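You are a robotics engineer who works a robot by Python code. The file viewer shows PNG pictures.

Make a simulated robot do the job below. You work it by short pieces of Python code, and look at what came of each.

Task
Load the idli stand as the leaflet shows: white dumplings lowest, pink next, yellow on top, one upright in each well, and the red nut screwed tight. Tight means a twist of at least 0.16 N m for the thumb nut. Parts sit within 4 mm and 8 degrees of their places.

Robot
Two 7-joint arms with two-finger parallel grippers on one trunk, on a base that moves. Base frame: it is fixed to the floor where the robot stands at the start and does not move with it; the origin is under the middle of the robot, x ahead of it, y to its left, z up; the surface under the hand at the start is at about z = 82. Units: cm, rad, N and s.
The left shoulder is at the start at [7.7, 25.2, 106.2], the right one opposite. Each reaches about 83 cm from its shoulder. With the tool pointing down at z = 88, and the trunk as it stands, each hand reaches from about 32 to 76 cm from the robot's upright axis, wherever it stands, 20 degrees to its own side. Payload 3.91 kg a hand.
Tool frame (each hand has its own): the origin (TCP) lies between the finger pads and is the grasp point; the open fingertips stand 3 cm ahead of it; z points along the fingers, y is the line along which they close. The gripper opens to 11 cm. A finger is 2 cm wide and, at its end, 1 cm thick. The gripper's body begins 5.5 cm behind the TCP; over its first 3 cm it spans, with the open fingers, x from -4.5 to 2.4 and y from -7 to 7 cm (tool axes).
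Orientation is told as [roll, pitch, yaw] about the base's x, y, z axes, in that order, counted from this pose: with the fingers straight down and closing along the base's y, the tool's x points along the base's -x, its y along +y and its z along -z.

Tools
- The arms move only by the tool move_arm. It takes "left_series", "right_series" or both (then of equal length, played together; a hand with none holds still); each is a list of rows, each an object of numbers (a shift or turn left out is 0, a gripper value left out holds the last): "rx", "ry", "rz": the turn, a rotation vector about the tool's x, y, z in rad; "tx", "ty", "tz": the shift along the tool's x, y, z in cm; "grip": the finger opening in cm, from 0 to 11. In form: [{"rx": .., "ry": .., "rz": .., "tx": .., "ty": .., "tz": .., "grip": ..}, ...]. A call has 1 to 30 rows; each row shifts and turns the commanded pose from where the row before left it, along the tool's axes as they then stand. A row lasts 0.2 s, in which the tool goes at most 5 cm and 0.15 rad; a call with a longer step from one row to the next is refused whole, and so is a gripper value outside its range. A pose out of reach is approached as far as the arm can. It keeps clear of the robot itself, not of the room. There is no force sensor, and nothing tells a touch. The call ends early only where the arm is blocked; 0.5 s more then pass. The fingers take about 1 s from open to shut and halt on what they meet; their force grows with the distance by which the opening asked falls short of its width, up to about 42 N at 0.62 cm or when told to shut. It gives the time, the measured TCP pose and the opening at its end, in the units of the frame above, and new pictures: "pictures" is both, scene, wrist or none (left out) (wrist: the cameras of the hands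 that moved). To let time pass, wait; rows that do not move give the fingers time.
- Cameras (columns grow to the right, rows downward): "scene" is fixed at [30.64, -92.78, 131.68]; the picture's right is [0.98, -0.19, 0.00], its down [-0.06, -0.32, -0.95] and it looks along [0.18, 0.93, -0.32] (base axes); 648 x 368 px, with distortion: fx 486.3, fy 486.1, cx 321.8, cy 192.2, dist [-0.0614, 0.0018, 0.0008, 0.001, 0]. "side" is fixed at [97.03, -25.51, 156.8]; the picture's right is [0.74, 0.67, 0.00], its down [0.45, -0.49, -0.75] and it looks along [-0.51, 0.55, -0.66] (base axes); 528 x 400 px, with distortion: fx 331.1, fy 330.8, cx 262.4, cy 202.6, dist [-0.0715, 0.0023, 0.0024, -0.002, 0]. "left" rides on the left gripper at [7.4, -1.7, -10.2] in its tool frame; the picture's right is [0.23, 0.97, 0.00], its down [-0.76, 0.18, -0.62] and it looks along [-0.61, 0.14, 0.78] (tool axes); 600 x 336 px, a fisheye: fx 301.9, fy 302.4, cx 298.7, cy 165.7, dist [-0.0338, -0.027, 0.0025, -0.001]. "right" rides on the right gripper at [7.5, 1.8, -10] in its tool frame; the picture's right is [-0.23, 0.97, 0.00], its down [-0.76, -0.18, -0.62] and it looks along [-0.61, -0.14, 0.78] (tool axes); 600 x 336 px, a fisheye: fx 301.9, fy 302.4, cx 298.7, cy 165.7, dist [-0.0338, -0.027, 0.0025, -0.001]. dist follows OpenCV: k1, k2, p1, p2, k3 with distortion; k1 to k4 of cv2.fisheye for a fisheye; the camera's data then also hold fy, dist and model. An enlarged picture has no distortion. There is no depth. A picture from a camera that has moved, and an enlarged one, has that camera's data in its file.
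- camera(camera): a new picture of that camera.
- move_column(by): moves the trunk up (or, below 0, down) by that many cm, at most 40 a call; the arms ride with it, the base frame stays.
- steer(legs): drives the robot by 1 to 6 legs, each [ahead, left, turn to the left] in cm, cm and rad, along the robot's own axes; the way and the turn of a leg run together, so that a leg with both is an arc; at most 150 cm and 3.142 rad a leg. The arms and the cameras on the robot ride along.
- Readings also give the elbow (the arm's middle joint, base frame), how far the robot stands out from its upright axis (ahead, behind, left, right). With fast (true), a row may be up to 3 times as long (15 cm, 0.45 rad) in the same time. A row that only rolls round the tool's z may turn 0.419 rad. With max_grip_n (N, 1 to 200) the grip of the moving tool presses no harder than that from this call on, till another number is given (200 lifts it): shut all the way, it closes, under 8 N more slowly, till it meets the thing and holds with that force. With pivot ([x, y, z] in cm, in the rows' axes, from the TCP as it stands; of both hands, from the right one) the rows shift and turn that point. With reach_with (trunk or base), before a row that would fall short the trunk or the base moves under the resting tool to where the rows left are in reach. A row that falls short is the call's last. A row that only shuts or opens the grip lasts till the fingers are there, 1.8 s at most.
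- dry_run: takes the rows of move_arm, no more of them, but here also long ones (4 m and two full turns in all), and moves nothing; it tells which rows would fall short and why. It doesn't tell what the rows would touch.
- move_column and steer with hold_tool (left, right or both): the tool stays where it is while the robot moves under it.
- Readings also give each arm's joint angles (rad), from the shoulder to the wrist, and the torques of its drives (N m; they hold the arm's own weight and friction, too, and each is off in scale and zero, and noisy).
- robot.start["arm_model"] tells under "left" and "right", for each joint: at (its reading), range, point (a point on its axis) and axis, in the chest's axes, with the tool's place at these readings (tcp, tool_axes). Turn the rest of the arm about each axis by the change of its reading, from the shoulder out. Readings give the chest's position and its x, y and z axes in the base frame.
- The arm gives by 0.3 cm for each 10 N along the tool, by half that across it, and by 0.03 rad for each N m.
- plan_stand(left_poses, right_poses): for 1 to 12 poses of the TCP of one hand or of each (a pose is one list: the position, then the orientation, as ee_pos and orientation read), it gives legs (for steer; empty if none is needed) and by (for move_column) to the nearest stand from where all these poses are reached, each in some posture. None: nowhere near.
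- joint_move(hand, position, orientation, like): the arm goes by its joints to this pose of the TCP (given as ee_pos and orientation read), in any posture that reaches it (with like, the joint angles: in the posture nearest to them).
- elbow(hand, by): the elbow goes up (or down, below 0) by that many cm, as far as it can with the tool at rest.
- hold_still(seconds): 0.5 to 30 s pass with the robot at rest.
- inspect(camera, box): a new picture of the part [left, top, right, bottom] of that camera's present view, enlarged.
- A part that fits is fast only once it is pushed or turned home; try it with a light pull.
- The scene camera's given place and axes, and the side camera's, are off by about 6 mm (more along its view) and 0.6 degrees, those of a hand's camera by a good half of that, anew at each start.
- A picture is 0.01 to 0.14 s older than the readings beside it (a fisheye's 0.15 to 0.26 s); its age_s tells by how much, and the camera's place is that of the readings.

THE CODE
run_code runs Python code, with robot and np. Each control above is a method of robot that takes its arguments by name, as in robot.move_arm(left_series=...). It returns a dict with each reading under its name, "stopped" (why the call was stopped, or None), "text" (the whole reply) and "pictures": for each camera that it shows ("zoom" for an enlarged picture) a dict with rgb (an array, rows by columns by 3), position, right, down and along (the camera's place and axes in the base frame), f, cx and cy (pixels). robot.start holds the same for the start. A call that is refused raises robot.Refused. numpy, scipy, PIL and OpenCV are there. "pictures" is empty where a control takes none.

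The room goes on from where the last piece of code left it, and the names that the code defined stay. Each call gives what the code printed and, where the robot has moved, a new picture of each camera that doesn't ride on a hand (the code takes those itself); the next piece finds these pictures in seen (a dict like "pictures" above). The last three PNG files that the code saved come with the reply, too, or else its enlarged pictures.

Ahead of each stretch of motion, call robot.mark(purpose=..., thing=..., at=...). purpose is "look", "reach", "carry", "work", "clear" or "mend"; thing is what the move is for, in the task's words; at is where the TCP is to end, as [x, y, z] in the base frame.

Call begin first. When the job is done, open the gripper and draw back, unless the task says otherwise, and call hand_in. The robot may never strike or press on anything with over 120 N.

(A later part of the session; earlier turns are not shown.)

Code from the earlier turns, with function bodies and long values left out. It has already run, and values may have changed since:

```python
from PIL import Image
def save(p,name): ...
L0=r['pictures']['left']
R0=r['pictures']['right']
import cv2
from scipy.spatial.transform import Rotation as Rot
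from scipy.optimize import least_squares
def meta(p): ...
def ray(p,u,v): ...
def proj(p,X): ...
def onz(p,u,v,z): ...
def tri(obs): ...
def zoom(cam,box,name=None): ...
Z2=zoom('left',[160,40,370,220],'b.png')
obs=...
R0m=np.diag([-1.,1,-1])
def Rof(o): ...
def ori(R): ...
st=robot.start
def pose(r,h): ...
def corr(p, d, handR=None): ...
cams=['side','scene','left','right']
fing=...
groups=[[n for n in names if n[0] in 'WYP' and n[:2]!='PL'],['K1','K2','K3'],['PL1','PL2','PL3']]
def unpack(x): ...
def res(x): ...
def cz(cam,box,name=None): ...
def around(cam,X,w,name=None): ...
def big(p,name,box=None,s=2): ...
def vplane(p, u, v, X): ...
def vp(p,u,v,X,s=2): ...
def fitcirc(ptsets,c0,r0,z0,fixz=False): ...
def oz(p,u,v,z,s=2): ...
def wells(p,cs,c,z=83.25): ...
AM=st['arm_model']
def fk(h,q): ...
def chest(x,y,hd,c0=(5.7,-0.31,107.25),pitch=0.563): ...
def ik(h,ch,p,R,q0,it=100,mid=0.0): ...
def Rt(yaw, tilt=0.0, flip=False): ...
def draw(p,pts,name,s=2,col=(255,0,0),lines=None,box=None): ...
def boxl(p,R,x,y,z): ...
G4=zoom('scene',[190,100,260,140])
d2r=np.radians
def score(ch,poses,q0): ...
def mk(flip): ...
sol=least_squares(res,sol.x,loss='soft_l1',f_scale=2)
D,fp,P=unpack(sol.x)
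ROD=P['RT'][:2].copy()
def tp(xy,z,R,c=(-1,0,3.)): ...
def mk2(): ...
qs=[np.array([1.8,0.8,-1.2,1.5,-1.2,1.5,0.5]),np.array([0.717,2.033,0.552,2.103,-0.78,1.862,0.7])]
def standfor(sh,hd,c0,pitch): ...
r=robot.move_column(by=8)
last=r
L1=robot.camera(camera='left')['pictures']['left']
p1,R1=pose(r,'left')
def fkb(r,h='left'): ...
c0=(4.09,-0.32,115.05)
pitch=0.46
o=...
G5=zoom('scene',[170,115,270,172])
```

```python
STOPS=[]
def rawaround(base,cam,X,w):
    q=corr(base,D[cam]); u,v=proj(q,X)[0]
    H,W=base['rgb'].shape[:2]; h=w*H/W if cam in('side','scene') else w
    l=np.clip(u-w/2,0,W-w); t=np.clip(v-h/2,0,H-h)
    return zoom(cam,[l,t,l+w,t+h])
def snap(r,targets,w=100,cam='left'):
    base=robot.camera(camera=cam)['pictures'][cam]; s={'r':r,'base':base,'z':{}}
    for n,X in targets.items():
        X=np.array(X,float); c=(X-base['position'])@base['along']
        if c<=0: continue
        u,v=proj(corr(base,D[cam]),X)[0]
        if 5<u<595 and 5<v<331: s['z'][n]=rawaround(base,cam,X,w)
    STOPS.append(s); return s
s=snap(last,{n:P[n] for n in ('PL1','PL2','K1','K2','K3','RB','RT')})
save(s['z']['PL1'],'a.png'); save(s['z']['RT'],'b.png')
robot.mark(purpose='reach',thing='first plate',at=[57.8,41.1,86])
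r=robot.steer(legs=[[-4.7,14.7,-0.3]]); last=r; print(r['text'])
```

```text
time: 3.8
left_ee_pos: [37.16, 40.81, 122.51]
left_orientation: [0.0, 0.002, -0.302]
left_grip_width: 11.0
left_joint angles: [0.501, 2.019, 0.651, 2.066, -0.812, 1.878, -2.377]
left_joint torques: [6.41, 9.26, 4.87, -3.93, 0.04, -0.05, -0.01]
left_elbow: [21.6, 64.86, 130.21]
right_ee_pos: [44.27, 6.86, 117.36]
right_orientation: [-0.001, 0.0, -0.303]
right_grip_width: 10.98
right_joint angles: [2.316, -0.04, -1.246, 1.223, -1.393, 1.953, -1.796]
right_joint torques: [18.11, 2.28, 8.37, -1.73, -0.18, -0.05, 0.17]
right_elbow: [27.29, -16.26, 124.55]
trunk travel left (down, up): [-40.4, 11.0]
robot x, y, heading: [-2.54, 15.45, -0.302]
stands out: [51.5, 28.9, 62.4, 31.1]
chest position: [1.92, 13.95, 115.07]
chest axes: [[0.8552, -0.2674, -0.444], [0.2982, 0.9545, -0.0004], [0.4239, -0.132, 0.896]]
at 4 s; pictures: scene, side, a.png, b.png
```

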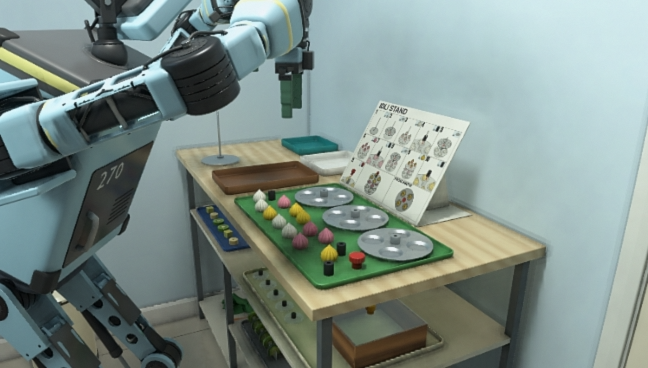

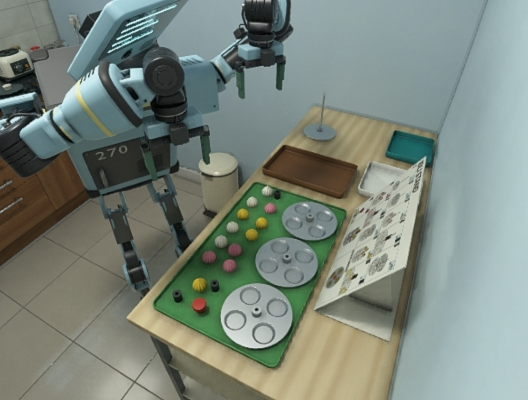

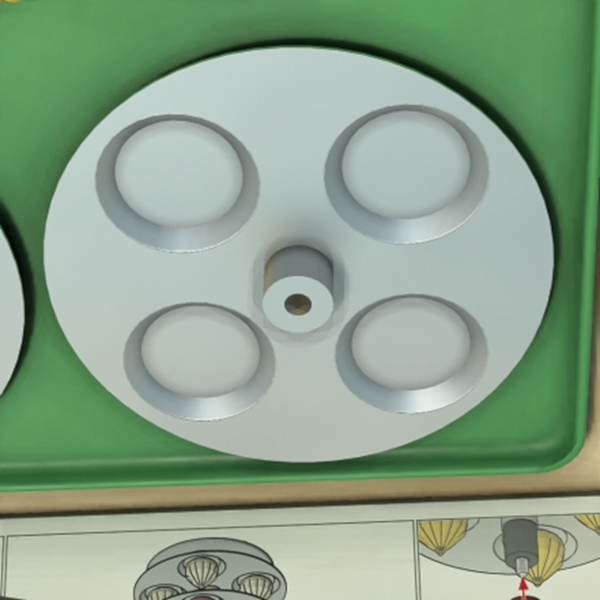

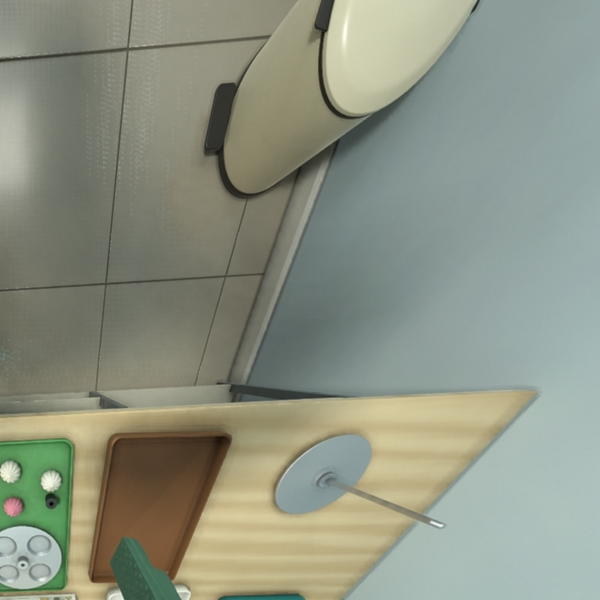

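```python
from scipy.interpolate import PchipInterpolator
s=snap(last,{n:P[n] for n in ('PL1','PL2','K1','K2','K3','RB','RT')})
def Rp(a):  # a = yaw, tilt, roll (rad)
    return Rot.from_euler('z',a[0]).as_matrix()@Rot.from_euler('y',-a[1]).as_matrix()@R0m@Rot.from_euler('z',a[2]).as_matrix()
CMD={h:dict(p=pose(last,h)[0],a=np.array([-0.302,0,0.]),g=11.) for h in('left','right')}
def bez(pts,rad,n=400):
    # polyline with rounded corners, returns dense points
    pts=[np.array(p,float) for p in pts]; out=[pts[0]]
    for i in range(1,len(pts)-1):
        a,b,c=pts[i-1],pts[i],pts[i+1]; la=np.linalg.norm(b-a); lc=np.linalg.norm(c-b)
        rr=rad[i-1] if hasattr(rad,'__len__') else rad
        ra,rc=(rr if hasattr(rr,'__len__') else (rr,rr))
        ra=min(ra,la*(0.5 if i>1 else 1)); rc=min(rc,lc*(0.5 if i<len(pts)-2 else 1))
        s=b+(a-b)/la*ra; e=b+(c-b)/lc*rc
        for t in np.linspace(0,1,30): out.append((1-t)**2*s+2*t*(1-t)*b+t*t*e)
    out.append(pts[-1]); out=np.array(out)
    d=np.r_[0,np.cumsum(np.linalg.norm(np.diff(out,axis=0),axis=1))]
    u=np.linspace(0,d[-1],n); return np.stack([np.interp(u,d,out[:,k]) for k in range(3)],1),d[-1]
def sm(x): x=np.clip(x,0,1); return x*x*(3-2*x)
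def ramp(x,e=0.15):
    x=np.clip(x,0,1); k=1/(1-e)
    return np.where(x<e,k*x*x/(2*e),np.where(x>1-e,1-k*(1-x)**2/(2*e),k*(x-e/2)))
def plan(h,pts,a=None,g=None,rad=10,turn=(0,1),gspan=(0,0.6),v=4.6,w=0.14,v0=1.2,v1=0.8,acc=1.3,n=None,start=None):
    c=start or CMD[h]; a1=c['a'] if a is None else np.array(a,float); g1=c['g'] if g is None else g
    X,Ln=bez([c['p']]+list(pts),rad); u=np.linspace(0,1,len(X))
    f=ramp((u-turn[0])/(turn[1]-turn[0])); A=c['a']+f[:,None]*(a1-c['a'])
    Rs=Rot.from_matrix(np.array([Rp(x) for x in A])); da=(Rs[:-1].inv()*Rs[1:]).magnitude(); ds=max(Ln,1e-6)/(len(X)-1)
    sdist=(u[:-1]+u[1:])/2*Ln
    vm=np.minimum(v,np.minimum(np.sqrt(v0**2+2*acc*sdist),np.sqrt(v1**2+2*acc*0.7*(Ln-sdist))))
    T=np.r_[0,np.cumsum(np.maximum(ds/vm,da/w))]; N=max(int(np.ceil(T[-1])),1) if n is None else n
    uu=np.interp(np.linspace(0,T[-1],N+1)[1:],T,u); seq=[]
    for x in uu:
        seq.append(dict(p=np.array([np.interp(x,u,X[:,k]) for k in range(3)]),a=np.array([np.interp(x,u,A[:,k]) for k in range(3)]),
                        g=c['g']+(g1-c['g'])*float(np.clip((x-gspan[0])/(gspan[1]-gspan[0]),0,1))))
    return seq
def torows(h,seq,start=None):
    c=start or CMD[h]; rows=[]
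    for s in seq:
        R=Rp(c['a']); t=R.T@(s['p']-c['p']); rv=Rot.from_matrix(R.T@Rp(s['a'])).as_rotvec()
        row=dict(tx=float(t[0]),ty=float(t[1]),tz=float(t[2]),rx=float(rv[0]),ry=float(rv[1]),rz=float(rv[2]))
        if abs(s['g']-c['g'])>1e-6: row['grip']=float(round(s['g'],3))
        rows.append(row); c=s
    return rows
LOG=[]
def report(r,h='left'):
    p,R=pose(r,h); c=CMD[h]
    e=Rot.from_matrix(R@Rp(c['a']).T).as_rotvec()
    print(h,'t',r['time'],'stopped',r['stopped'],'pos',p,'err',(p-c['p']).round(2),'rot err',e.round(4),'grip',r[h+'_grip_width'],'\n   q',r[h+'_joint angles'],'tau',r[h+'_joint torques'],'elbow',r[h+'_elbow'],'chest z',r['chest position'][2])
def go(seq=None,rseq=None,**kw):
    global last
    n=max(len(seq or []),len(rseq or [])); k=int(np.ceil(n/30)); m=int(np.ceil(n/k))
    for i in range(0,n,m):
        args={}
        if seq: args['left_series']=torows('left',seq[i:i+m])
        if rseq: args['right_series']=torows('right',rseq[i:i+m])
        r=robot.move_arm(**args,**kw); last=r
        if seq: CMD['left']=dict(seq[i:i+m][-1])
        if rseq: CMD['right']=dict(rseq[i:i+m][-1])
        LOG.append((dict(CMD['left']),r))
        if r['stopped']: print(r['text']); report(r); raise RuntimeError('stopped')
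    if seq: report(r)
    if rseq: report(r,'right')
    return r
def dry(seq,h='left',step=1):
    s=seq[step-1::step]
    if s[-1] is not seq[-1]: s=s+[seq[-1]]
    print(len(s),robot.dry_run(**{h+'_series':torows(h,s)})['text'])
aP1=np.array([d2r(-20),d2r(47),-np.pi]); 
ZT=82.3; ZP=83.3
g1=tp(P['PL1'],ZP+0.15,Rp(aP1)); print(g1)
seq=plan('left',[g1+[-3,1,16],g1+[0,0,7]],a=aP1,g=5.0,turn=(0,0.95))
rseq=plan('right',[[30,-28,110],[13,-44,97]],a=[-1.2,0,0],rad=20,n=len(seq))
dry(seq); dry(rseq,'right')
```

```text
[56.396 41.617 86.227]
26 every row is in reach
26 every row is in reach
at 4 s; pictures: scene, side, 066_zoom.png, 067_zoom.png, 068_zoom.png
```

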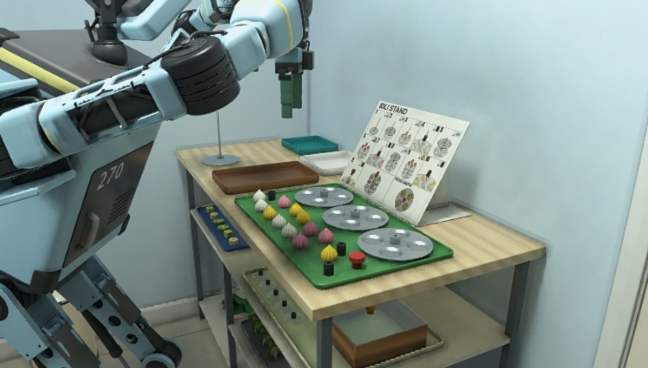

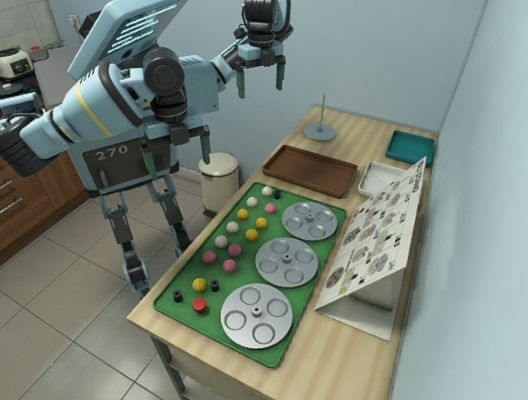

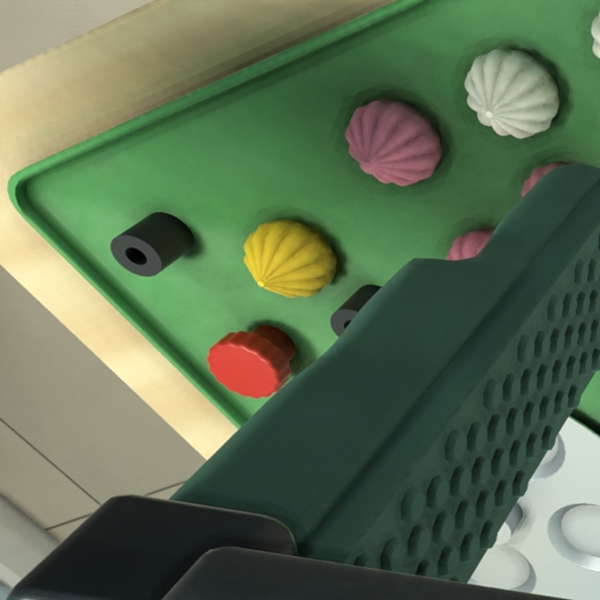

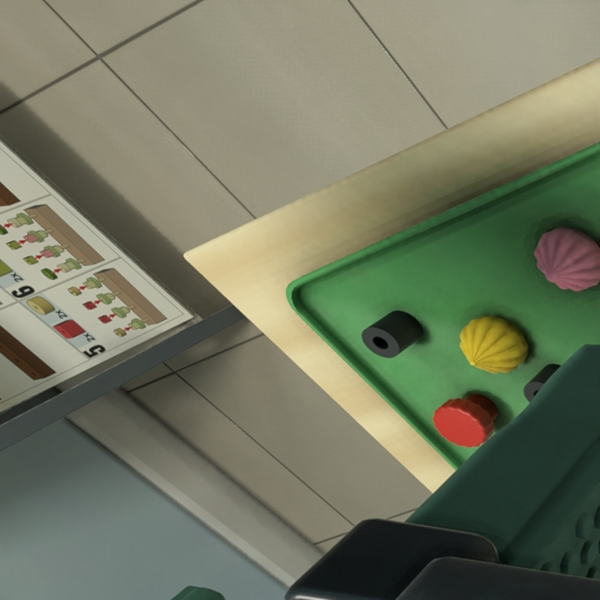

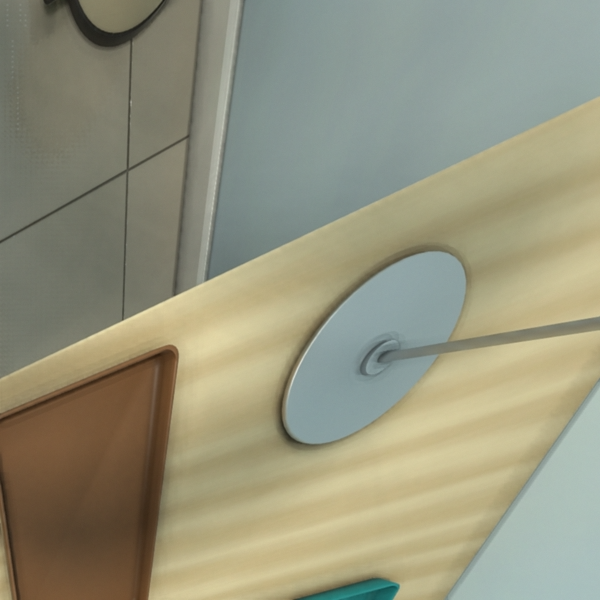

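```python
zz=STOPS[-1]['z']['K3']
print(tri([(corr(zz,D['left']),197,320),(corr(R0,D['right']),103,122)]))
Rn=robot.camera(camera='right')['pictures']['right']; big(Rn,'a.png')
for z in (0,30,60,80): print(z,onz(corr(zz,D['left']),197,320,z),onz(corr(zz,D['left']),0,110,z))
```

```text
(array([ 69.583, -82.279,  28.483]), [1.1975902938477516, 1.1975902938477547])
0 [  78.93  -116.008    0.   ] [  44.365 -120.357    0.   ]
30 [ 67.786 -80.473  30.   ] [ 41.024 -83.84   30.   ]
60 [ 56.642 -44.938  60.   ] [ 37.683 -47.323  60.   ]
80 [ 49.213 -21.248  80.   ] [ 35.456 -22.979  80.   ]
at 4 s; pictures: a.png
```

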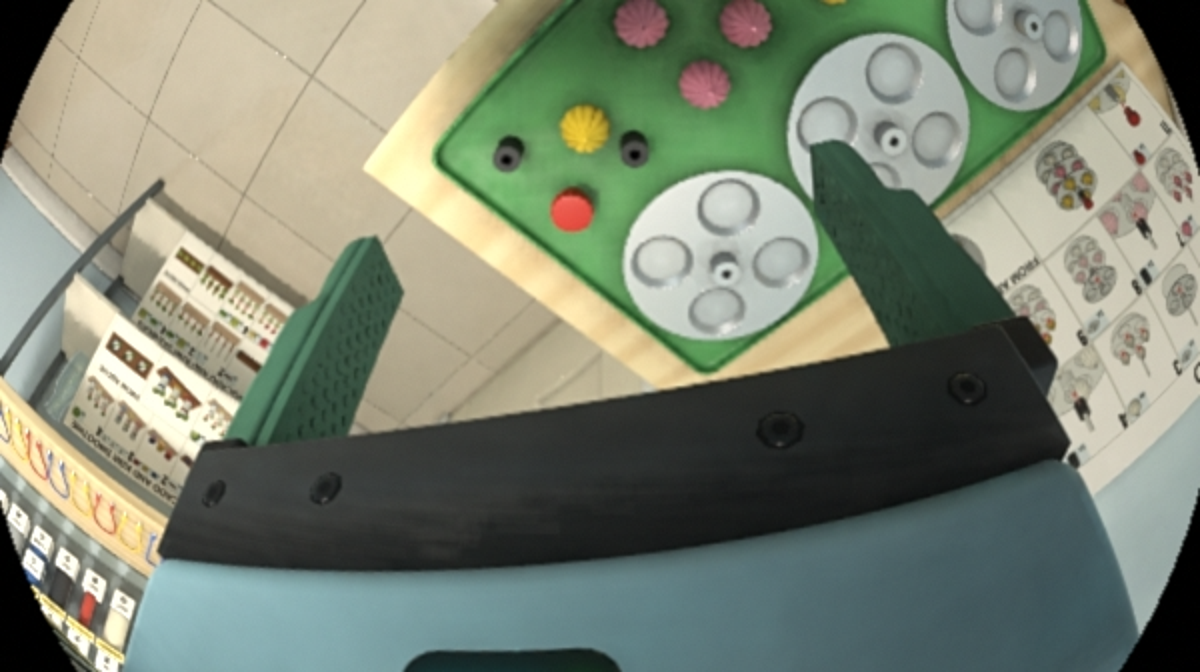

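```python
robot.mark(purpose='reach',thing='first plate',at=[float(x) for x in g1])
r=go(seq,rseq)
s=snap(last,{n:P[n] for n in ('PL1','PL2','K1')},w=130)
big(s['base'],'a.png'); draw(corr(s['z']['PL1'],D['left']),[P['PL1']],'b.png',s=1)
```

```text
left t 9.5 stopped None pos [56.52 41.51 93.26] err [ 0.12 -0.11  0.03] rot err [ 0.003 -0.002 -0.002] grip 4.99 
   q [0.401, 0.836, 0.253, 2.204, -2.372, 1.306, 0.276] tau [7.98, 9.92, 5.63, 4.96, -0.19, -0.67, 0.01] elbow [20.12, 61.15, 92.29] chest z 115.09
right t 9.5 stopped None pos [ 12.82 -43.88  96.98] err [-0.18  0.12 -0.02] rot err [ 0.003 -0.002 -0.001] grip 10.98 
   q [2.25, 1.789, -1.695, 2.091, -1.564, 1.672, -1.939] tau [3.68, -2.71, 9.85, -0.36, -0.17, -0.02, 0.13] elbow [-17.69, -41.23, 112.56] chest z 115.09
at 9 s; pictures: scene, side, a.png, b.png
```

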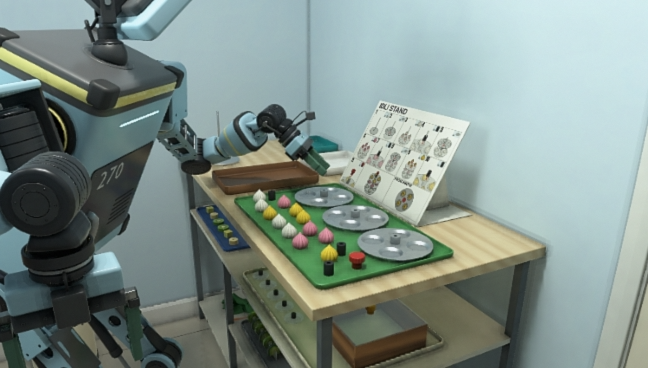

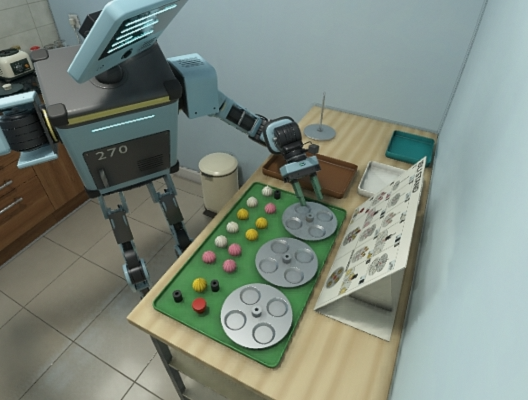

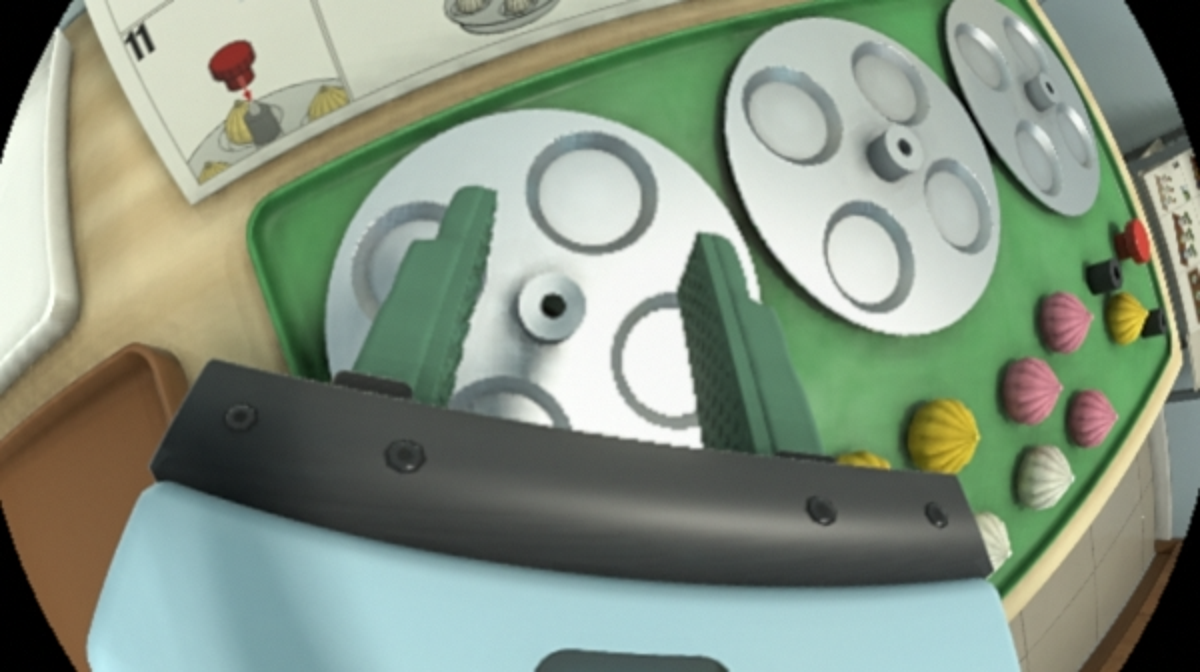

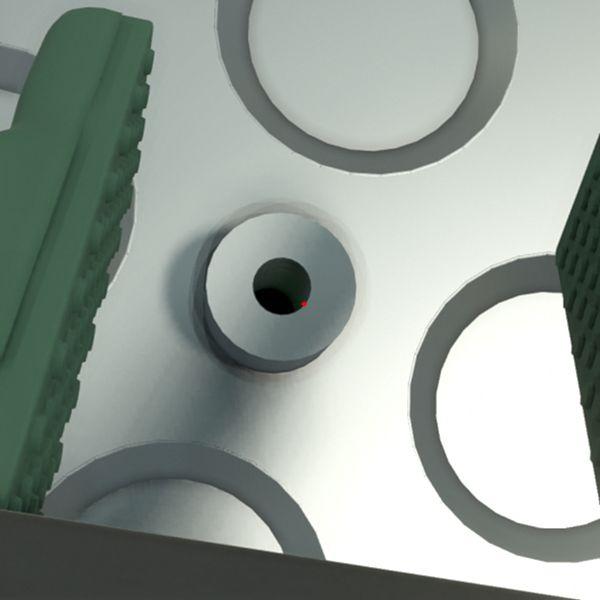

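```python
def chnow(r=None):
    r=r or last; cR=np.array(r['chest axes']).T; U,_,Vt=np.linalg.svd(cR); return np.array(r['chest position']),U@Vt
def track(seq,q0,h='left',W=None,null=None,sub=3,start=None):
    cp,cR=chnow(); q=np.array(q0,float); rg=np.array(AM[h]['range']); out=[]
    Wm=np.diag(W if W is not None else np.ones(7))
    for s in seq:
        pt=cR.T@(s['p']-cp); Rt_=cR.T@Rp(s['a'])
        for k in range(sub+3):
            a,B,pts,ax=fk(h,q)
            e=np.concatenate([(pt-a)/100,Rot.from_matrix(Rt_@B.T).as_rotvec()])
            J=np.concatenate([np.cross(ax,a-pts)/100,ax],1).T
            Ji=Wm@J.T@np.linalg.inv(J@Wm@J.T+1e-6*np.eye(6))
            dq=Ji@e/max(sub-k,1)
            if null is not None and k<sub: dq+=(np.eye(7)-Ji@J)@null(q)/sub
            q=np.clip(q+dq,rg[:,0],rg[:,1])
        out.append((q.copy(),cp+cR@pts[3],np.linalg.norm(e[:3])*100))
    return out
qa=[0.501,2.019,0.651,2.066,-0.812,1.878,-2.377]
o=track(seq,qa); print(o[-1]); print(last['left_joint angles'],last['left_elbow'])
o=track(rseq,[2.316,-0.04,-1.246,1.223,-1.393,1.953,-1.796],'right'); print(o[-1]); print(last['right_joint angles'],last['right_elbow'])
dn=plan('left',[g1]); print([x[1].round(1) for x in track(dn,last['left_joint angles'])])
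rr=robot.dry_run(left_series=torows('left',dn)); print({k:v for k,v in rr.items() if k!='pictures'})
# the self-motion circle at the grasp pose
cp,cR=chnow(); q=track(dn,last['left_joint angles'])[-1][0]
def selfmotion(q,p,R,sgn,n=40,h='left',st_=0.1):
    out=[];prev=None
    for i in range(n):
        a,B,pts,ax=fk(h,q); J=np.concatenate([np.cross(ax,a-pts)/30,ax],1).T; nv=np.linalg.svd(J)[2][-1]
        if prev is None:
            if (cR@(fk(h,q+0.01*nv)[2][3]-pts[3]))[2]*sgn<0: nv=-nv
        elif nv@prev<0: nv=-nv
        prev=nv; q,ep,er,el=ik(h,(cp,cR),p,R,q+st_*nv,it=20); out.append((q,el,ep))
    return out
for x in selfmotion(q,g1,Rp(aP1),1)[::3]: print(x[0].round(2),x[1].round(1),round(x[2],2))
save(s['base'],'a.png')
```

```text
(array([ 0.395,  0.828,  0.263,  2.204, -2.369,  1.308,  0.268]), array([20.035, 60.908, 92.127]), np.float64(6.431989676521755e-12))
[0.401, 0.836, 0.253, 2.204, -2.372, 1.306, 0.276] [20.12, 61.15, 92.29]
(array([ 1.826,  1.789, -1.342,  2.088, -1.518,  1.574, -1.941]), array([-17.723, -41.037, 115.755]), np.float64(5.568588290684786e-13))
[2.25, 1.789, -1.695, 2.091, -1.564, 1.672, -1.939] [-17.69, -41.23, 112.56]
[array([19.3, 60.8, 91.7]), array([18.2, 60.3, 90.8]), array([17.5, 59.9, 90.3]), array([17.1, 59.7, 90. ])]
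{'stopped': None, 'text': 'every row is in reach', 'every row is in reach': ''}
[ 0.28  0.8   0.18  2.12 -2.46  1.09  0.26] [17.3 61.  91.3] 0.0
[ 0.24  0.99  0.09  2.12 -2.46  0.97  0.44] [18.5 64.4 95.9] 0.0
[ 0.23  1.16 -0.01  2.12 -2.48  0.85  0.62] [ 20.1  66.6 100.6] 0.0
[ 0.26  1.32 -0.14  2.12 -2.53  0.75  0.81] [ 21.8  67.7 105. ] 0.0
[ 0.38  1.42 -0.32  2.12 -2.59  0.69  0.95] [ 23.2  68.  108. ] 0.0
[ 0.56  1.47 -0.54  2.12 -2.62  0.66  1.03] [ 23.9  68.  109.5] 0.0
[ 0.76  1.49 -0.76  2.12 -2.64  0.65  1.08] [ 24.3  67.9 110.4] 0.0
[ 0.96  1.5  -0.97  2.12 -2.66  0.64  1.11] [ 24.6  67.9 110.9] 0.0
[ 1.17  1.51 -1.19  2.12 -2.67  0.63  1.13] [ 24.8  67.8 111.3] 0.0
[ 1.38  1.52 -1.4   2.12 -2.68  0.62  1.15] [ 25.   67.8 111.7] 0.0
[ 1.58  1.52 -1.62  2.12 -2.69  0.62  1.17] [ 25.1  67.7 112. ] 0.0
[ 1.79  1.51 -1.83  2.12 -2.7   0.61  1.19] [ 25.3  67.7 112.3] 0.0
[ 2.    1.51 -2.05  2.12 -2.71  0.61  1.21] [ 25.5  67.6 112.7] 0.0
[ 2.2   1.5  -2.26  2.12 -2.72  0.6   1.24] [ 25.7  67.5 113.1] 0.0
at 9 s; pictures: scene, side, a.png
```

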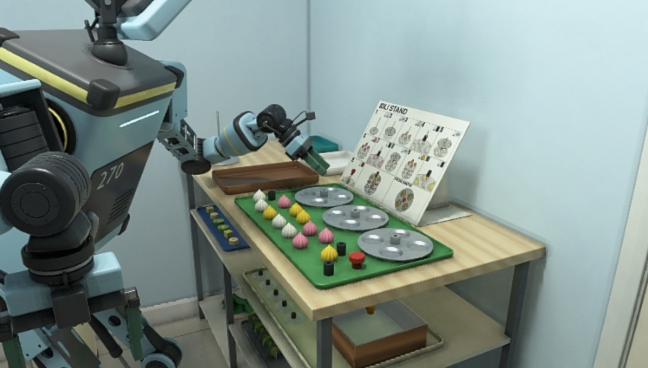

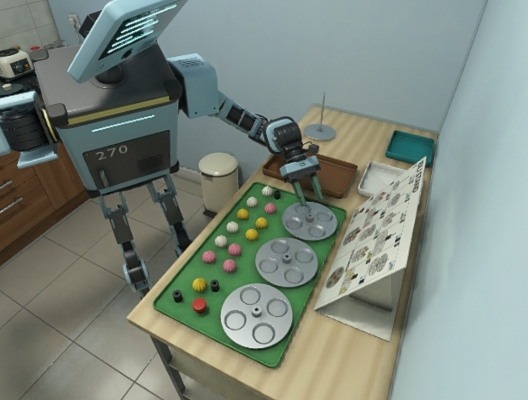

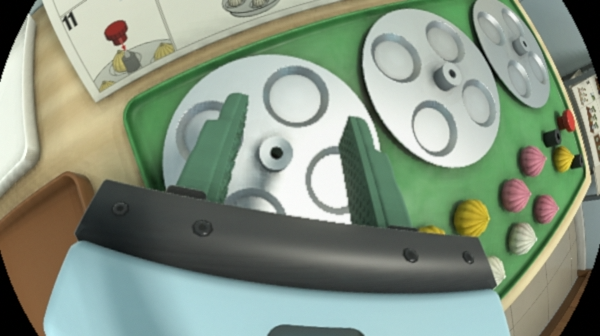

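```python
from scipy.ndimage import map_coordinates, gaussian_filter
def circ(X,r,n=72,a0=0,a1=2*np.pi):
    t=np.linspace(a0,a1,n); return np.array(X,float)+r*np.stack([np.cos(t),np.sin(t),0*t],1)
def gray(p,sig=0.8): return gaussian_filter(p['rgb'].astype(float).mean(2),sig)
def samp(I,uv): return map_coordinates(I,[uv[...,1],uv[...,0]],order=1,mode='nearest')
def circfit(p,X,r,rng=0.6,pol=0,n=72,freer=False,angs=None,I=None):
    # pol=+1: brighter outside. returns centre (on plane z), radius, rms px, inlier share
    I=gray(p) if I is None else I; X=np.array(X,float); t=np.linspace(0,2*np.pi,n,endpoint=False) if angs is None else angs
    U=np.stack([np.cos(t),np.sin(t),0*t],1)
    def curve(X,r):
        c=proj(p,X+r*U); tg=proj(p,X+r*U+0.01*np.cross([0,0,1],U))-c; nn=np.stack([tg[:,1],-tg[:,0]],1); nn/=np.linalg.norm(nn,axis=1)[:,None]
        nn*=np.sign(((proj(p,X+(r+.01)*U)-c)*nn).sum(1))[:,None]; return c,nn
    c,nn=curve(X,r); c0=proj(p,X)[0]; sc=np.linalg.norm(c-c0,axis=1).max()/r
    if rng>0:
        g=np.arange(-rng*sc,rng*sc+1,max(1.,rng*sc/40)); du=np.stack(np.meshgrid(g,g),-1).reshape(-1,1,2)
        d=samp(I,c+du+1.5*nn)-samp(I,c+du-1.5*nn); d=d*pol if pol else np.abs(d)
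        k=np.argmax((np.sign(d)*np.sqrt(np.abs(d))).mean(1)); X=onz(p,*(c0+du[k,0]),X[2])
    for w in (4,2.5):
        c,nn=curve(X,r); s=np.arange(-w,w+.01,.25)[None,:,None]
        d=samp(I,c[:,None]+(s+.7)*nn[:,None])-samp(I,c[:,None]+(s-.7)*nn[:,None]); d=d*pol if pol else np.abs(d)
        k=d.argmax(1); mag=d.max(1); off=s[0,k,0]
        ok=(k>0)&(k<d.shape[1]-1)&(mag>max(1.0,0.2*np.median(mag)))&(c>2).all(1)&(c[:,0]<I.shape[1]-3)&(c[:,1]<I.shape[0]-3)
        E=c+off[:,None]*nn
        f=lambda x:(((proj(p,np.array([x[0],x[1],X[2]])+(x[2] if freer else r)*U)-E)*nn).sum(1))[ok]
        if ok.sum()<6: return X,r,99,0
        so=least_squares(f,[X[0],X[1],r],loss='cauchy',f_scale=0.6); X=np.array([so.x[0],so.x[1],X[2]]); r=so.x[2] if freer else r
    return X,r,float(np.median(np.abs(so.fun))),float((np.abs(so.fun)<1).sum()/len(t))
def tile(ims,name,cols=4):
    h=max(i.shape[0] for i in ims);w=max(i.shape[1] for i in ims); rows=(len(ims)+cols-1)//cols
    T=np.zeros((rows*h,cols*w,3),np.uint8)
    for k,i in enumerate(ims): T[k//cols*h:k//cols*h+i.shape[0],k%cols*w:k%cols*w+i.shape[1]]=i
    Image.fromarray(T).save(name)
def crop(p,X,lines,half,out=240,col=(255,0,0)):
    u,v=proj(p,X)[0]; s=out/(2*half); M=np.array([[s,0,out/2-s*u],[0,s,out/2-s*v]])
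    im=cv2.warpAffine(p['rgb'],M,(out,out),flags=cv2.INTER_CUBIC)
    for L in lines:
        uv=proj(p,L)*s+M[:,2]
        for a in uv: cv2.circle(im,tuple(np.round(a*16).astype(int).tolist()),12,col,-1,cv2.LINE_AA,4)
    return im
def pxs(p,X): return p['f']/((np.array(X)-p['position'])@p['along'])
ims=[];AUTO=[]
cand=[(Z2,'left',0,'PL1'),(Z2,'left',0,'PL2'),(Z2,'left',0,'K1')]+[(z,'left',i+1,n) for i,s in enumerate(STOPS) for n,z in s['z'].items() if n[0] in 'PK']
for z,c,i,n in cand:
    q=corr(z,D[c]); X,rr,e,inl=circfit(q,P[n],0.45,pol=1,freer=True); print(i,n,(X-P[n]).round(2),round(rr,3),round(e,2),round(inl,2))
    AUTO.append((z,c,i,n,proj(q,X)[0],inl)); ims.append(crop(q,X,[circ(X,rr,20),circ(X,1.2 if n[0]=='P' else 1.1,30)],2*pxs(q,X),200))
tile(ims,'a.png',6)
```

```text
0 PL1 [0.02 0.05 0.  ] 0.436 0.03 1.0
0 PL2 [ 0.01 -0.03  0.  ] 0.43 0.03 1.0
0 K1 [ 0.04 -0.    0.  ] 0.443 0.03 1.0
1 PL1 [ 0.2  -0.01  0.  ] 0.456 0.04 1.0
1 PL2 [ 0.18 -0.13  0.  ] 0.452 0.01 1.0
1 K1 [ 0.22 -0.03  0.  ] 0.457 0.03 1.0
1 K2 [ 0.1 -0.2  0. ] 0.446 0.02 1.0
1 K3 [ 0.06 -0.22  0.  ] 0.437 0.03 1.0
2 PL1 [0.23 0.03 0.  ] 0.459 0.01 1.0
2 PL2 [ 0.18 -0.09  0.  ] 0.455 0.02 1.0
2 K1 [ 0.22 -0.01 -0.  ] 0.458 0.03 1.0
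2 K2 [-0.43 -0.57  0.  ] 0.427 0.5 0.42
2 K3 [ 0.03 -0.16  0.  ] 0.436 0.03 1.0
3 PL1 [0.34 0.29 0.  ] 0.456 0.02 1.0
3 PL2 [0.29 0.41 0.  ] 0.45 0.01 1.0
at 9 s; pictures: a.png
```

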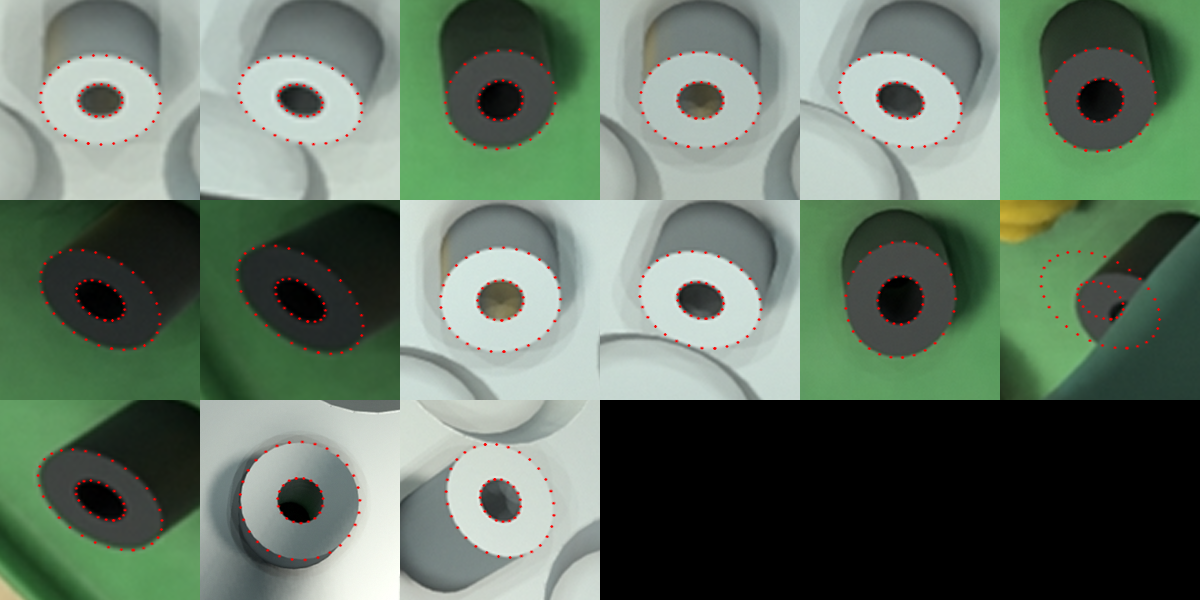

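```python
OB=[]  # pic, cam, stop, name, uv, sigma
def addauto(z,c,i,n,r=0.45,X0=None,pol=1,rng=0.6,sig=0.5,minin=0.8):
    q=cam_of(z,c,i); X,rr,e,inl=circfit(q,P[n] if X0 is None else X0,r,pol=pol,freer=True,rng=rng)
    ok=inl>=minin and abs(rr-r)<0.06+0.02*r
    if ok: OB.append((z,c,i,n,proj(q,X)[0],sig))
    return ok,X,rr,inl
SN={}
def cam_of(z,c,i=None):
    d=D[c].copy()
    if c=='left' and i in SN: d=d+SN[i]
    return corr(z,d)
for k,(p,c,d) in obs.items():
    for n,uv in d.items():
        i=0 if c=='left' else None
        if n[0]=='K' or n[:2]=='PL':
            if addauto(p,c,i,n,rng=0.3)[0]: continue
        OB.append((p,c,i,n,np.array(uv,float),1.3))
for z,c,i,n,uv,inl in AUTO:
    if i>0 and inl>0.9: OB.append((z,c,i,n,uv,0.5))
s=STOPS[-1]
for n in ('PL3','K2'):
    z=rawaround(s['base'],'left',P[n],60); s['z'][n]=z; print(n,addauto(z,'left',3,n,rng=1.0,sig=1))
OB.append((STOPS[0]['z']['RT'],'left',1,'RT',np.array([442.5,526.]),1.0))
OB.append((STOPS[0]['z']['RT'],'left',1,'RB',np.array([328.5,480.5]),1.0))
OB.append((STOPS[1]['z']['RB'],'left',2,'RB',np.array([385.,357.]),1.3))
OB.append((G5,'scene',None,'RB',np.array([327.,266.5]),1.0))
def BA(sp=0.05,sr=0.0012,verbose=True,fixed_groups=None):
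    global D,P,SN,fp
    nm=sorted({o[3] for o in OB}); stops=sorted({o[2] for o in OB if o[1]=='left'})
    n0=27; n1=n0+3*len(nm)
    byp={}
    for o in OB: byp.setdefault(id(o[0]),[]).append(o)
    def un(x): return {c:x[6*i:6*i+6] for i,c in enumerate(cams)},x[24:27],{n:x[n0+3*i:n0+3+3*i] for i,n in enumerate(nm)},{s:x[n1+6*i:n1+6*i+6] for i,s in enumerate(stops)}
    def f(x,detail=False):
        D,fp,P,S=un(x); r=[];det=[]
        for l in byp.values():
            z,c,i=l[0][:3]; q=corr(z,D[c]+(S[i] if c=='left' else 0))
            e=proj(q,[P[o[3]] for o in l])-np.array([o[4] for o in l])
            r+=list((e/np.array([o[5] for o in l])[:,None]).ravel()); det+=[(c,i,o[3],ee) for o,ee in zip(l,e)]
        if detail: return det
        for p,c,pp,Rr,l in fing:
            q=corr(p,D[c])
            for sx,y,u,v in l: r+=list((proj(q,pp+Rr@np.array([sx*(1+fp[0]),y+np.sign(y)*fp[1],3+fp[2]]))[0]-[u,v])/8)
        r+=list(fp/0.1)
        for c in cams: r+=list(D[c]/np.array((0.4,0.4,0.7,.007,.007,.007) if c in('side','scene') else (.25,.25,.35,.004,.004,.004)))
        for s in stops: r+=list(S[s]/np.array([sp]*3+[sr]*3))
        for g in groups:
            z=np.array([P[n][2] for n in g]); r+=list((z-z.mean())/0.02)
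        r+=list((P['RT'][:2]-P['RB'][:2])/0.02)
        return np.array(r)
    x0=np.concatenate([D[c] for c in cams]+[fp]+[P[n] for n in nm]+[SN.get(s,np.zeros(6))*0 for s in stops])
    so=least_squares(f,x0,loss='soft_l1',f_scale=2,x_scale='jac')
    D,fp,Pn,SN=un(so.x); P.update(Pn); sd=np.sqrt(np.diag(np.linalg.inv(so.jac.T@so.jac)))
    if verbose:
        print('cost',round(so.cost,1),len(so.fun),'fp',fp)
        for i,c in enumerate(cams): print(c,D[c][:3].round(3),(D[c][3:]*1000).round(1),'sd',sd[6*i:6*i+3].round(2),(sd[6*i+3:6*i+6]*1000).round(1))
        for s in stops: print(' stop',s,SN[s][:3].round(3),(SN[s][3:]*1000).round(1))
        for i,n in enumerate(nm):
            if n in('RT','RB','PL1','PL3','K1','W1'): print(n,P[n].round(2),sd[n0+3*i:n0+3*i+3].round(2))
        print('big',[(c,i,n,e.round(1)) for c,i,n,e in f(so.x,True) if np.abs(e).max()>1.5])
    return so
so=BA(0.005,0.0001); so=BA()
save(s['base'],'a.png')
```

```text
PL3 (np.True_, array([67.94 ,  6.272, 85.128]), np.float64(0.44876689830904765), 1.0)
K2 (np.True_, array([54.784,  4.691, 84.914]), np.float64(0.4446403738590944), 1.0)
Traceback (most recent call last):
  File "code27", line 26, in <module>
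    OB.append((STOPS[1]['z']['RB'],'left',2,'RB',np.array([385.,357.]),1.3))
               ~~~~~~~~~~~~~^^^^^^
KeyError: 'RB'
at 9 s; pictures: 080_zoom.png, 081_zoom.png
```

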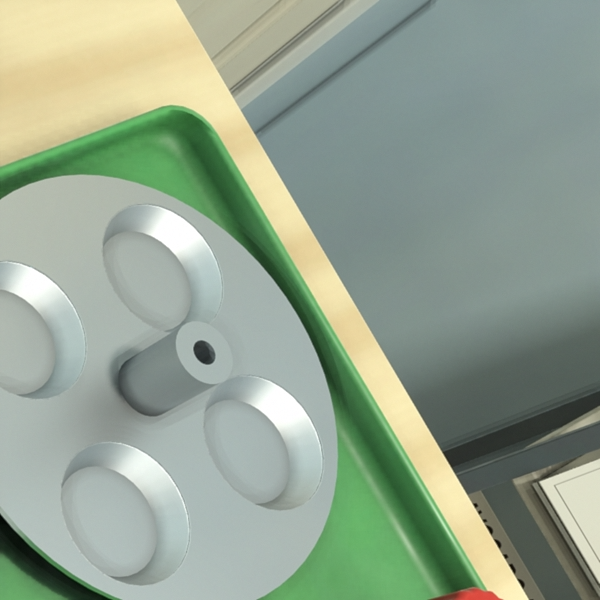

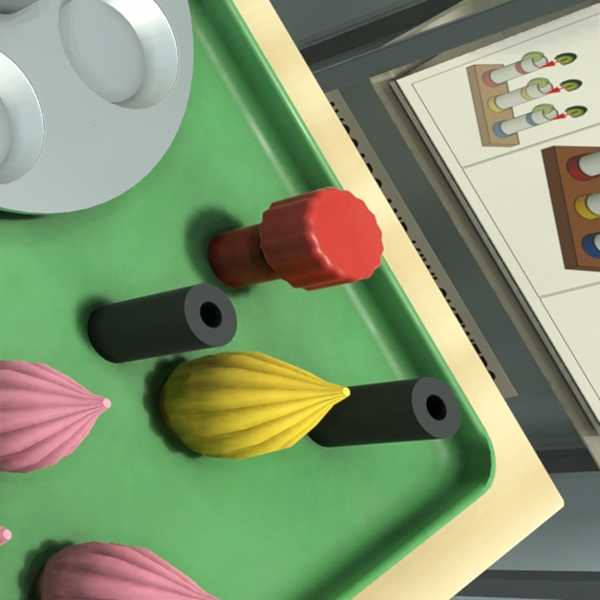

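```python
print(STOPS[1]['z'].keys(), proj(corr(STOPS[1]['z']['RT'],D['left']),[P['RB'],P['RT']]))
OB.append((STOPS[1]['z']['RT'],'left',2,'RB',np.array([385.,357.]),1.3))
OB.append((G5,'scene',None,'RB',np.array([327.,266.5]),1.0))
z=STOPS[-1]['z']['K2']; print(addauto(z,'left',3,'K3',rng=1.0,sig=1))
OB.append((z,'left',3,'Y4',np.array([345.5,393.]),1.3)); OB.append((z,'left',3,'P3',np.array([107.,403.]),1.3))
def BA(sp=0.05,sr=0.0012,verbose=True):
    global D,P,SN,fp
    nm=sorted({o[3] for o in OB}); stops=sorted({o[2] for o in OB if o[1]=='left'})
    n0=27; n1=n0+3*len(nm)
    byp={}
    for o in OB: byp.setdefault(id(o[0]),[]).append(o)
    def un(x): return {c:x[6*i:6*i+6] for i,c in enumerate(cams)},x[24:27],{n:x[n0+3*i:n0+3+3*i] for i,n in enumerate(nm)},{s:x[n1+6*i:n1+6*i+6] for i,s in enumerate(stops)}
    def f(x,detail=False):
        D,fp,P,S=un(x); r=[];det=[]
        for l in byp.values():
            z,c,i=l[0][:3]; q=corr(z,D[c]+(S[i] if c=='left' else 0))
            e=proj(q,[P[o[3]] for o in l])-np.array([o[4] for o in l])
            r+=list((e/np.array([o[5] for o in l])[:,None]).ravel()); det+=[(c,i,o[3],ee) for o,ee in zip(l,e)]
        if detail: return det
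        for p,c,pp,Rr,l in fing:
            q=corr(p,D[c])
            for sx,y,u,v in l: r+=list((proj(q,pp+Rr@np.array([sx*(1+fp[0]),y+np.sign(y)*fp[1],3+fp[2]]))[0]-[u,v])/8)
        r+=list(fp/0.1)
        for c in cams: r+=list(D[c]/np.array((0.4,0.4,0.7,.007,.007,.007) if c in('side','scene') else (.25,.25,.35,.004,.004,.004)))
        for s in stops: r+=list(S[s]/np.array([sp]*3+[sr]*3))
        for g in groups:
            z=np.array([P[n][2] for n in g]); r+=list((z-z.mean())/0.02)
        r+=list((P['RT'][:2]-P['RB'][:2])/0.02)
        return np.array(r)
    x0=np.concatenate([D[c] for c in cams]+[fp]+[P[n] for n in nm]+[np.zeros(6) for s in stops])
    so=least_squares(f,x0,loss='soft_l1',f_scale=2,x_scale='jac')
    D,fp,Pn,SN=un(so.x); P.update(Pn); sd=np.sqrt(np.diag(np.linalg.inv(so.jac.T@so.jac)))
    if verbose:
        print('cost',round(so.cost,1),len(so.fun),'fp',fp)
        for i,c in enumerate(cams): print(c,D[c][:3].round(3),(D[c][3:]*1000).round(1),'sd',sd[6*i:6*i+3].round(2),(sd[6*i+3:6*i+6]*1000).round(1))
        for s in stops: print(' stop',s,SN[s][:3].round(3),(SN[s][3:]*1000).round(1))
        for i,n in enumerate(nm):
            if n in('RT','RB','PL1','PL3','K1','W1'): print(n,P[n].round(2),sd[n0+3*i:n0+3*i+3].round(2))
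        print('big',[(c,i,n,e.round(1)) for c,i,n,e in f(so.x,True) if np.abs(e).max()>1.5])
    return so
so=BA(0.005,0.0001); so=BA()
save(s['base'],'a.png')
```

```text
dict_keys(['PL1', 'PL2', 'K1', 'K2', 'K3', 'RT']) [[382.485 352.395]
 [693.57  299.793]]
(np.True_, array([50.187, -3.708, 84.91 ]), np.float64(0.4431150971465639), 1.0)
cost 59.1 263 fp [-0.045  0.04  -0.036]
side [ 0.155  0.189 -0.783] [ 2.3  9.2 -0.5] sd [0.23 0.19 0.16] [1.6 2.2 1.9]
scene [ 0.527  0.684 -0.938] [-2.6 -1.4 -4.9] sd [0.18 0.2  0.23] [1.1 1.4 1.4]
left [ 0.168  0.09  -0.296] [ 3.3 -3.   5. ] sd [0.03 0.06 0.12] [1.2 0.7 1.3]
right [0.115 0.702 0.394] [-4.9 -7.3  0.2] sd [0.07 0.08 0.13] [2.4 2.6 2. ]
 stop 0 [-0.003  0.005  0.001] [-0.1 -0.1 -0. ]
 stop 1 [ 0.002 -0.001 -0.   ] [ 0.   0.1 -0. ]
 stop 2 [ 0.002 -0.004 -0.001] [ 0.1  0.  -0. ]
 stop 3 [0.001 0.    0.001] [-0. -0.  0.]
K1 [42.71 43.59 84.63] [0.05 0.02 0.12]
PL1 [58.16 41.29 84.83] [0.05 0.02 0.12]
PL3 [68.12  5.46 84.83] [0.06 0.06 0.12]
RB [27.3  92.43 83.75] [0.1  0.15 0.15]
RT [ 27.3   92.43 101.22] [0.1  0.15 0.14]
W1 [39.04 42.57 85.72] [0.08 0.12 0.12]
big [('side', None, 'P3', array([-2.1,  0.3])), ('side', None, 'Y4', array([-2.1,  0.7])), ('side', None, 'Y4', array([-2. ,  1.4])), ('left', 0, 'Y1', array([-2. ,  0.2])), ('right', None, 'N', array([0. , 3.3])), ('left', 0, 'RT', array([-3.7,  2. ])), ('left', 0, 'RB', array([0.6, 2.1])), ('left', 3, 'Y4', array([-1.9, -0.8])), ('left', 1, 'RT', array([ 2. , -0.3])), ('left', 2, 'RB', array([-1.9, -0.7]))]
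cost 37.5 263 fp [-0.047  0.033 -0.031]
side [ 0.256  0.135 -0.54 ] [ 2.6  8.2 -0.5] sd [0.24 0.2  0.2 ] [1.6 2.3 2. ]
scene [ 0.595  0.554 -0.569] [-3.  -2.2 -4.3] sd [0.21 0.22 0.28] [1.1 1.6 1.5]
left [ 0.136  0.06  -0.269] [ 2.1 -2.5  4.4] sd [0.04 0.07 0.16] [1.4 1.1 1.5]
right [0.076 0.707 0.419] [-4.4 -4.1  1.1] sd [0.07 0.09 0.16] [2.6 2.9 2.2]
 stop 0 [-0.004  0.033  0.046] [-0.7 -0.8  1.1]
 stop 1 [-0.008 -0.023 -0.017] [ 0.4  0.7 -0.4]
 stop 2 [ 0.04  -0.036 -0.004] [ 0.7 -0.1 -0.7]
 stop 3 [ 0.028  0.03  -0.028] [-0.2  0.4  0.5]
K1 [42.67 43.58 84.72] [0.08 0.04 0.16]
PL1 [58.11 41.3  84.91] [0.08 0.04 0.16]
PL3 [68.06  5.56 84.91] [0.09 0.08 0.16]
RB [27.3  92.28 83.84] [0.13 0.19 0.19]
RT [ 27.3   92.28 101.26] [0.12 0.19 0.17]
W1 [39.04 42.55 85.82] [0.1  0.13 0.16]
big [('side', None, 'P4', array([-1.6,  0.3])), ('side', None, 'P3', array([-1.9,  0. ])), ('side', None, 'Y4', array([-2.1,  0.6])), ('side', None, 'Y4', array([-2. ,  1.3])), ('left', 0, 'Y1', array([-2. , -0.1])), ('right', None, 'N', array([0. , 3.5])), ('left', 0, 'RT', array([-2.1,  1.2])), ('left', 0, 'RB', array([1.5, 1.3])), ('left', 3, 'Y4', array([-1.7, -1.1])), ('left', 2, 'RB', array([-1.7, -0.1]))]
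at 9 s; pictures: a.png
```

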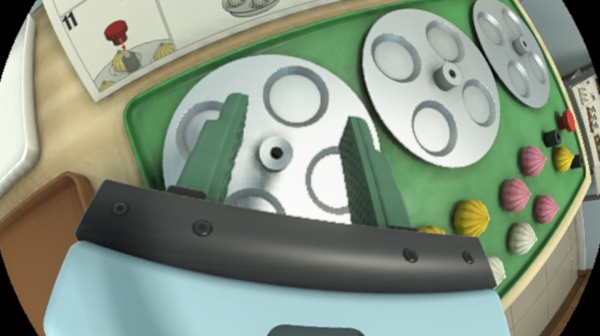

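```python
def campose_tool(base):
    # tool pose implied by the hand camera's data
    Rc=np.stack([base['right'],base['down'],base['along']],1); R=Rc@RcT.T; return base['position']-R@tcT,R
As=[];ts=[]
for r_,b in [(st,L0)]+[(s['r'],s['base']) for s in STOPS]:
    p,R=pose(r_,'left'); As.append(R.T@np.stack([b['right'],b['down'],b['along']],1)); ts.append(R.T@(b['position']-p))
print(np.array(ts)); RcT=Rot.from_matrix(As).mean().as_matrix(); tcT=np.mean(ts,0); print(RcT.T,[(Rot.from_matrix(RcT.T@a).as_rotvec()*1000).round(1) for a in As])
def finger_lines(p,R,g):
    L=[]
    for sg in(1,-1):
        y=sg*g/2
        L.append([p+R@np.array(x) for x in [(1,y,-3),(1,y,3),(-1,y,3),(-1,y,-3)]])
        L.append([p+R@np.array(x) for x in [(1,y+sg,1),(1,y+sg,3),(-1,y+sg,3),(-1,y+sg,1)]])
    return L
s=STOPS[-1]; pc,Rc_=campose_tool(s['base']); print(pc,pose(last,'left')[0])
F1=rawaround(s['base'],'left',pc+Rc_@[0,-2.5,3],100); F2=rawaround(s['base'],'left',pc+Rc_@[0,2.5,3],100)
draw(corr(F1,D['left']),None,'f1.png',s=1,lines=finger_lines(pc,Rc_,5)); draw(corr(F2,D['left']),None,'f2.png',s=1,lines=finger_lines(pc,Rc_,5))
tile([np.array(Image.open(f)) for f in('f1.png','f2.png')],'a.png',2)
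pm=(pc+pose(last,'left')[0])/2
H1=around('scene',pm,100); draw(H1,None,'b.png',lines=finger_lines(pm,Rc_,5)+[circ(P['PL1'],1.2)])
H2=around('side',pm+[2,0,-3],80); draw(H2,None,'c.png',lines=finger_lines(pm,Rc_,5)+[circ(P['PL1'],1.2)])
```

```text
[[  7.377  -1.675 -10.077]
 [  7.4    -1.76  -10.169]
 [  7.274  -1.799 -10.145]
 [  7.297  -1.706 -10.043]]
[[ 0.227  0.974  0.001]
 [-0.761  0.178 -0.624]
 [-0.607  0.141  0.782]] [array([ 0.4,  2. , -2.2]), array([0.7, 0.4, 1.5]), array([-3.2, -2.2,  1. ]), array([ 2. , -0.2, -0.4])]
[56.556 41.474 93.189] [56.52 41.51 93.26]
at 9 s; pictures: a.png, b.png, c.png
```

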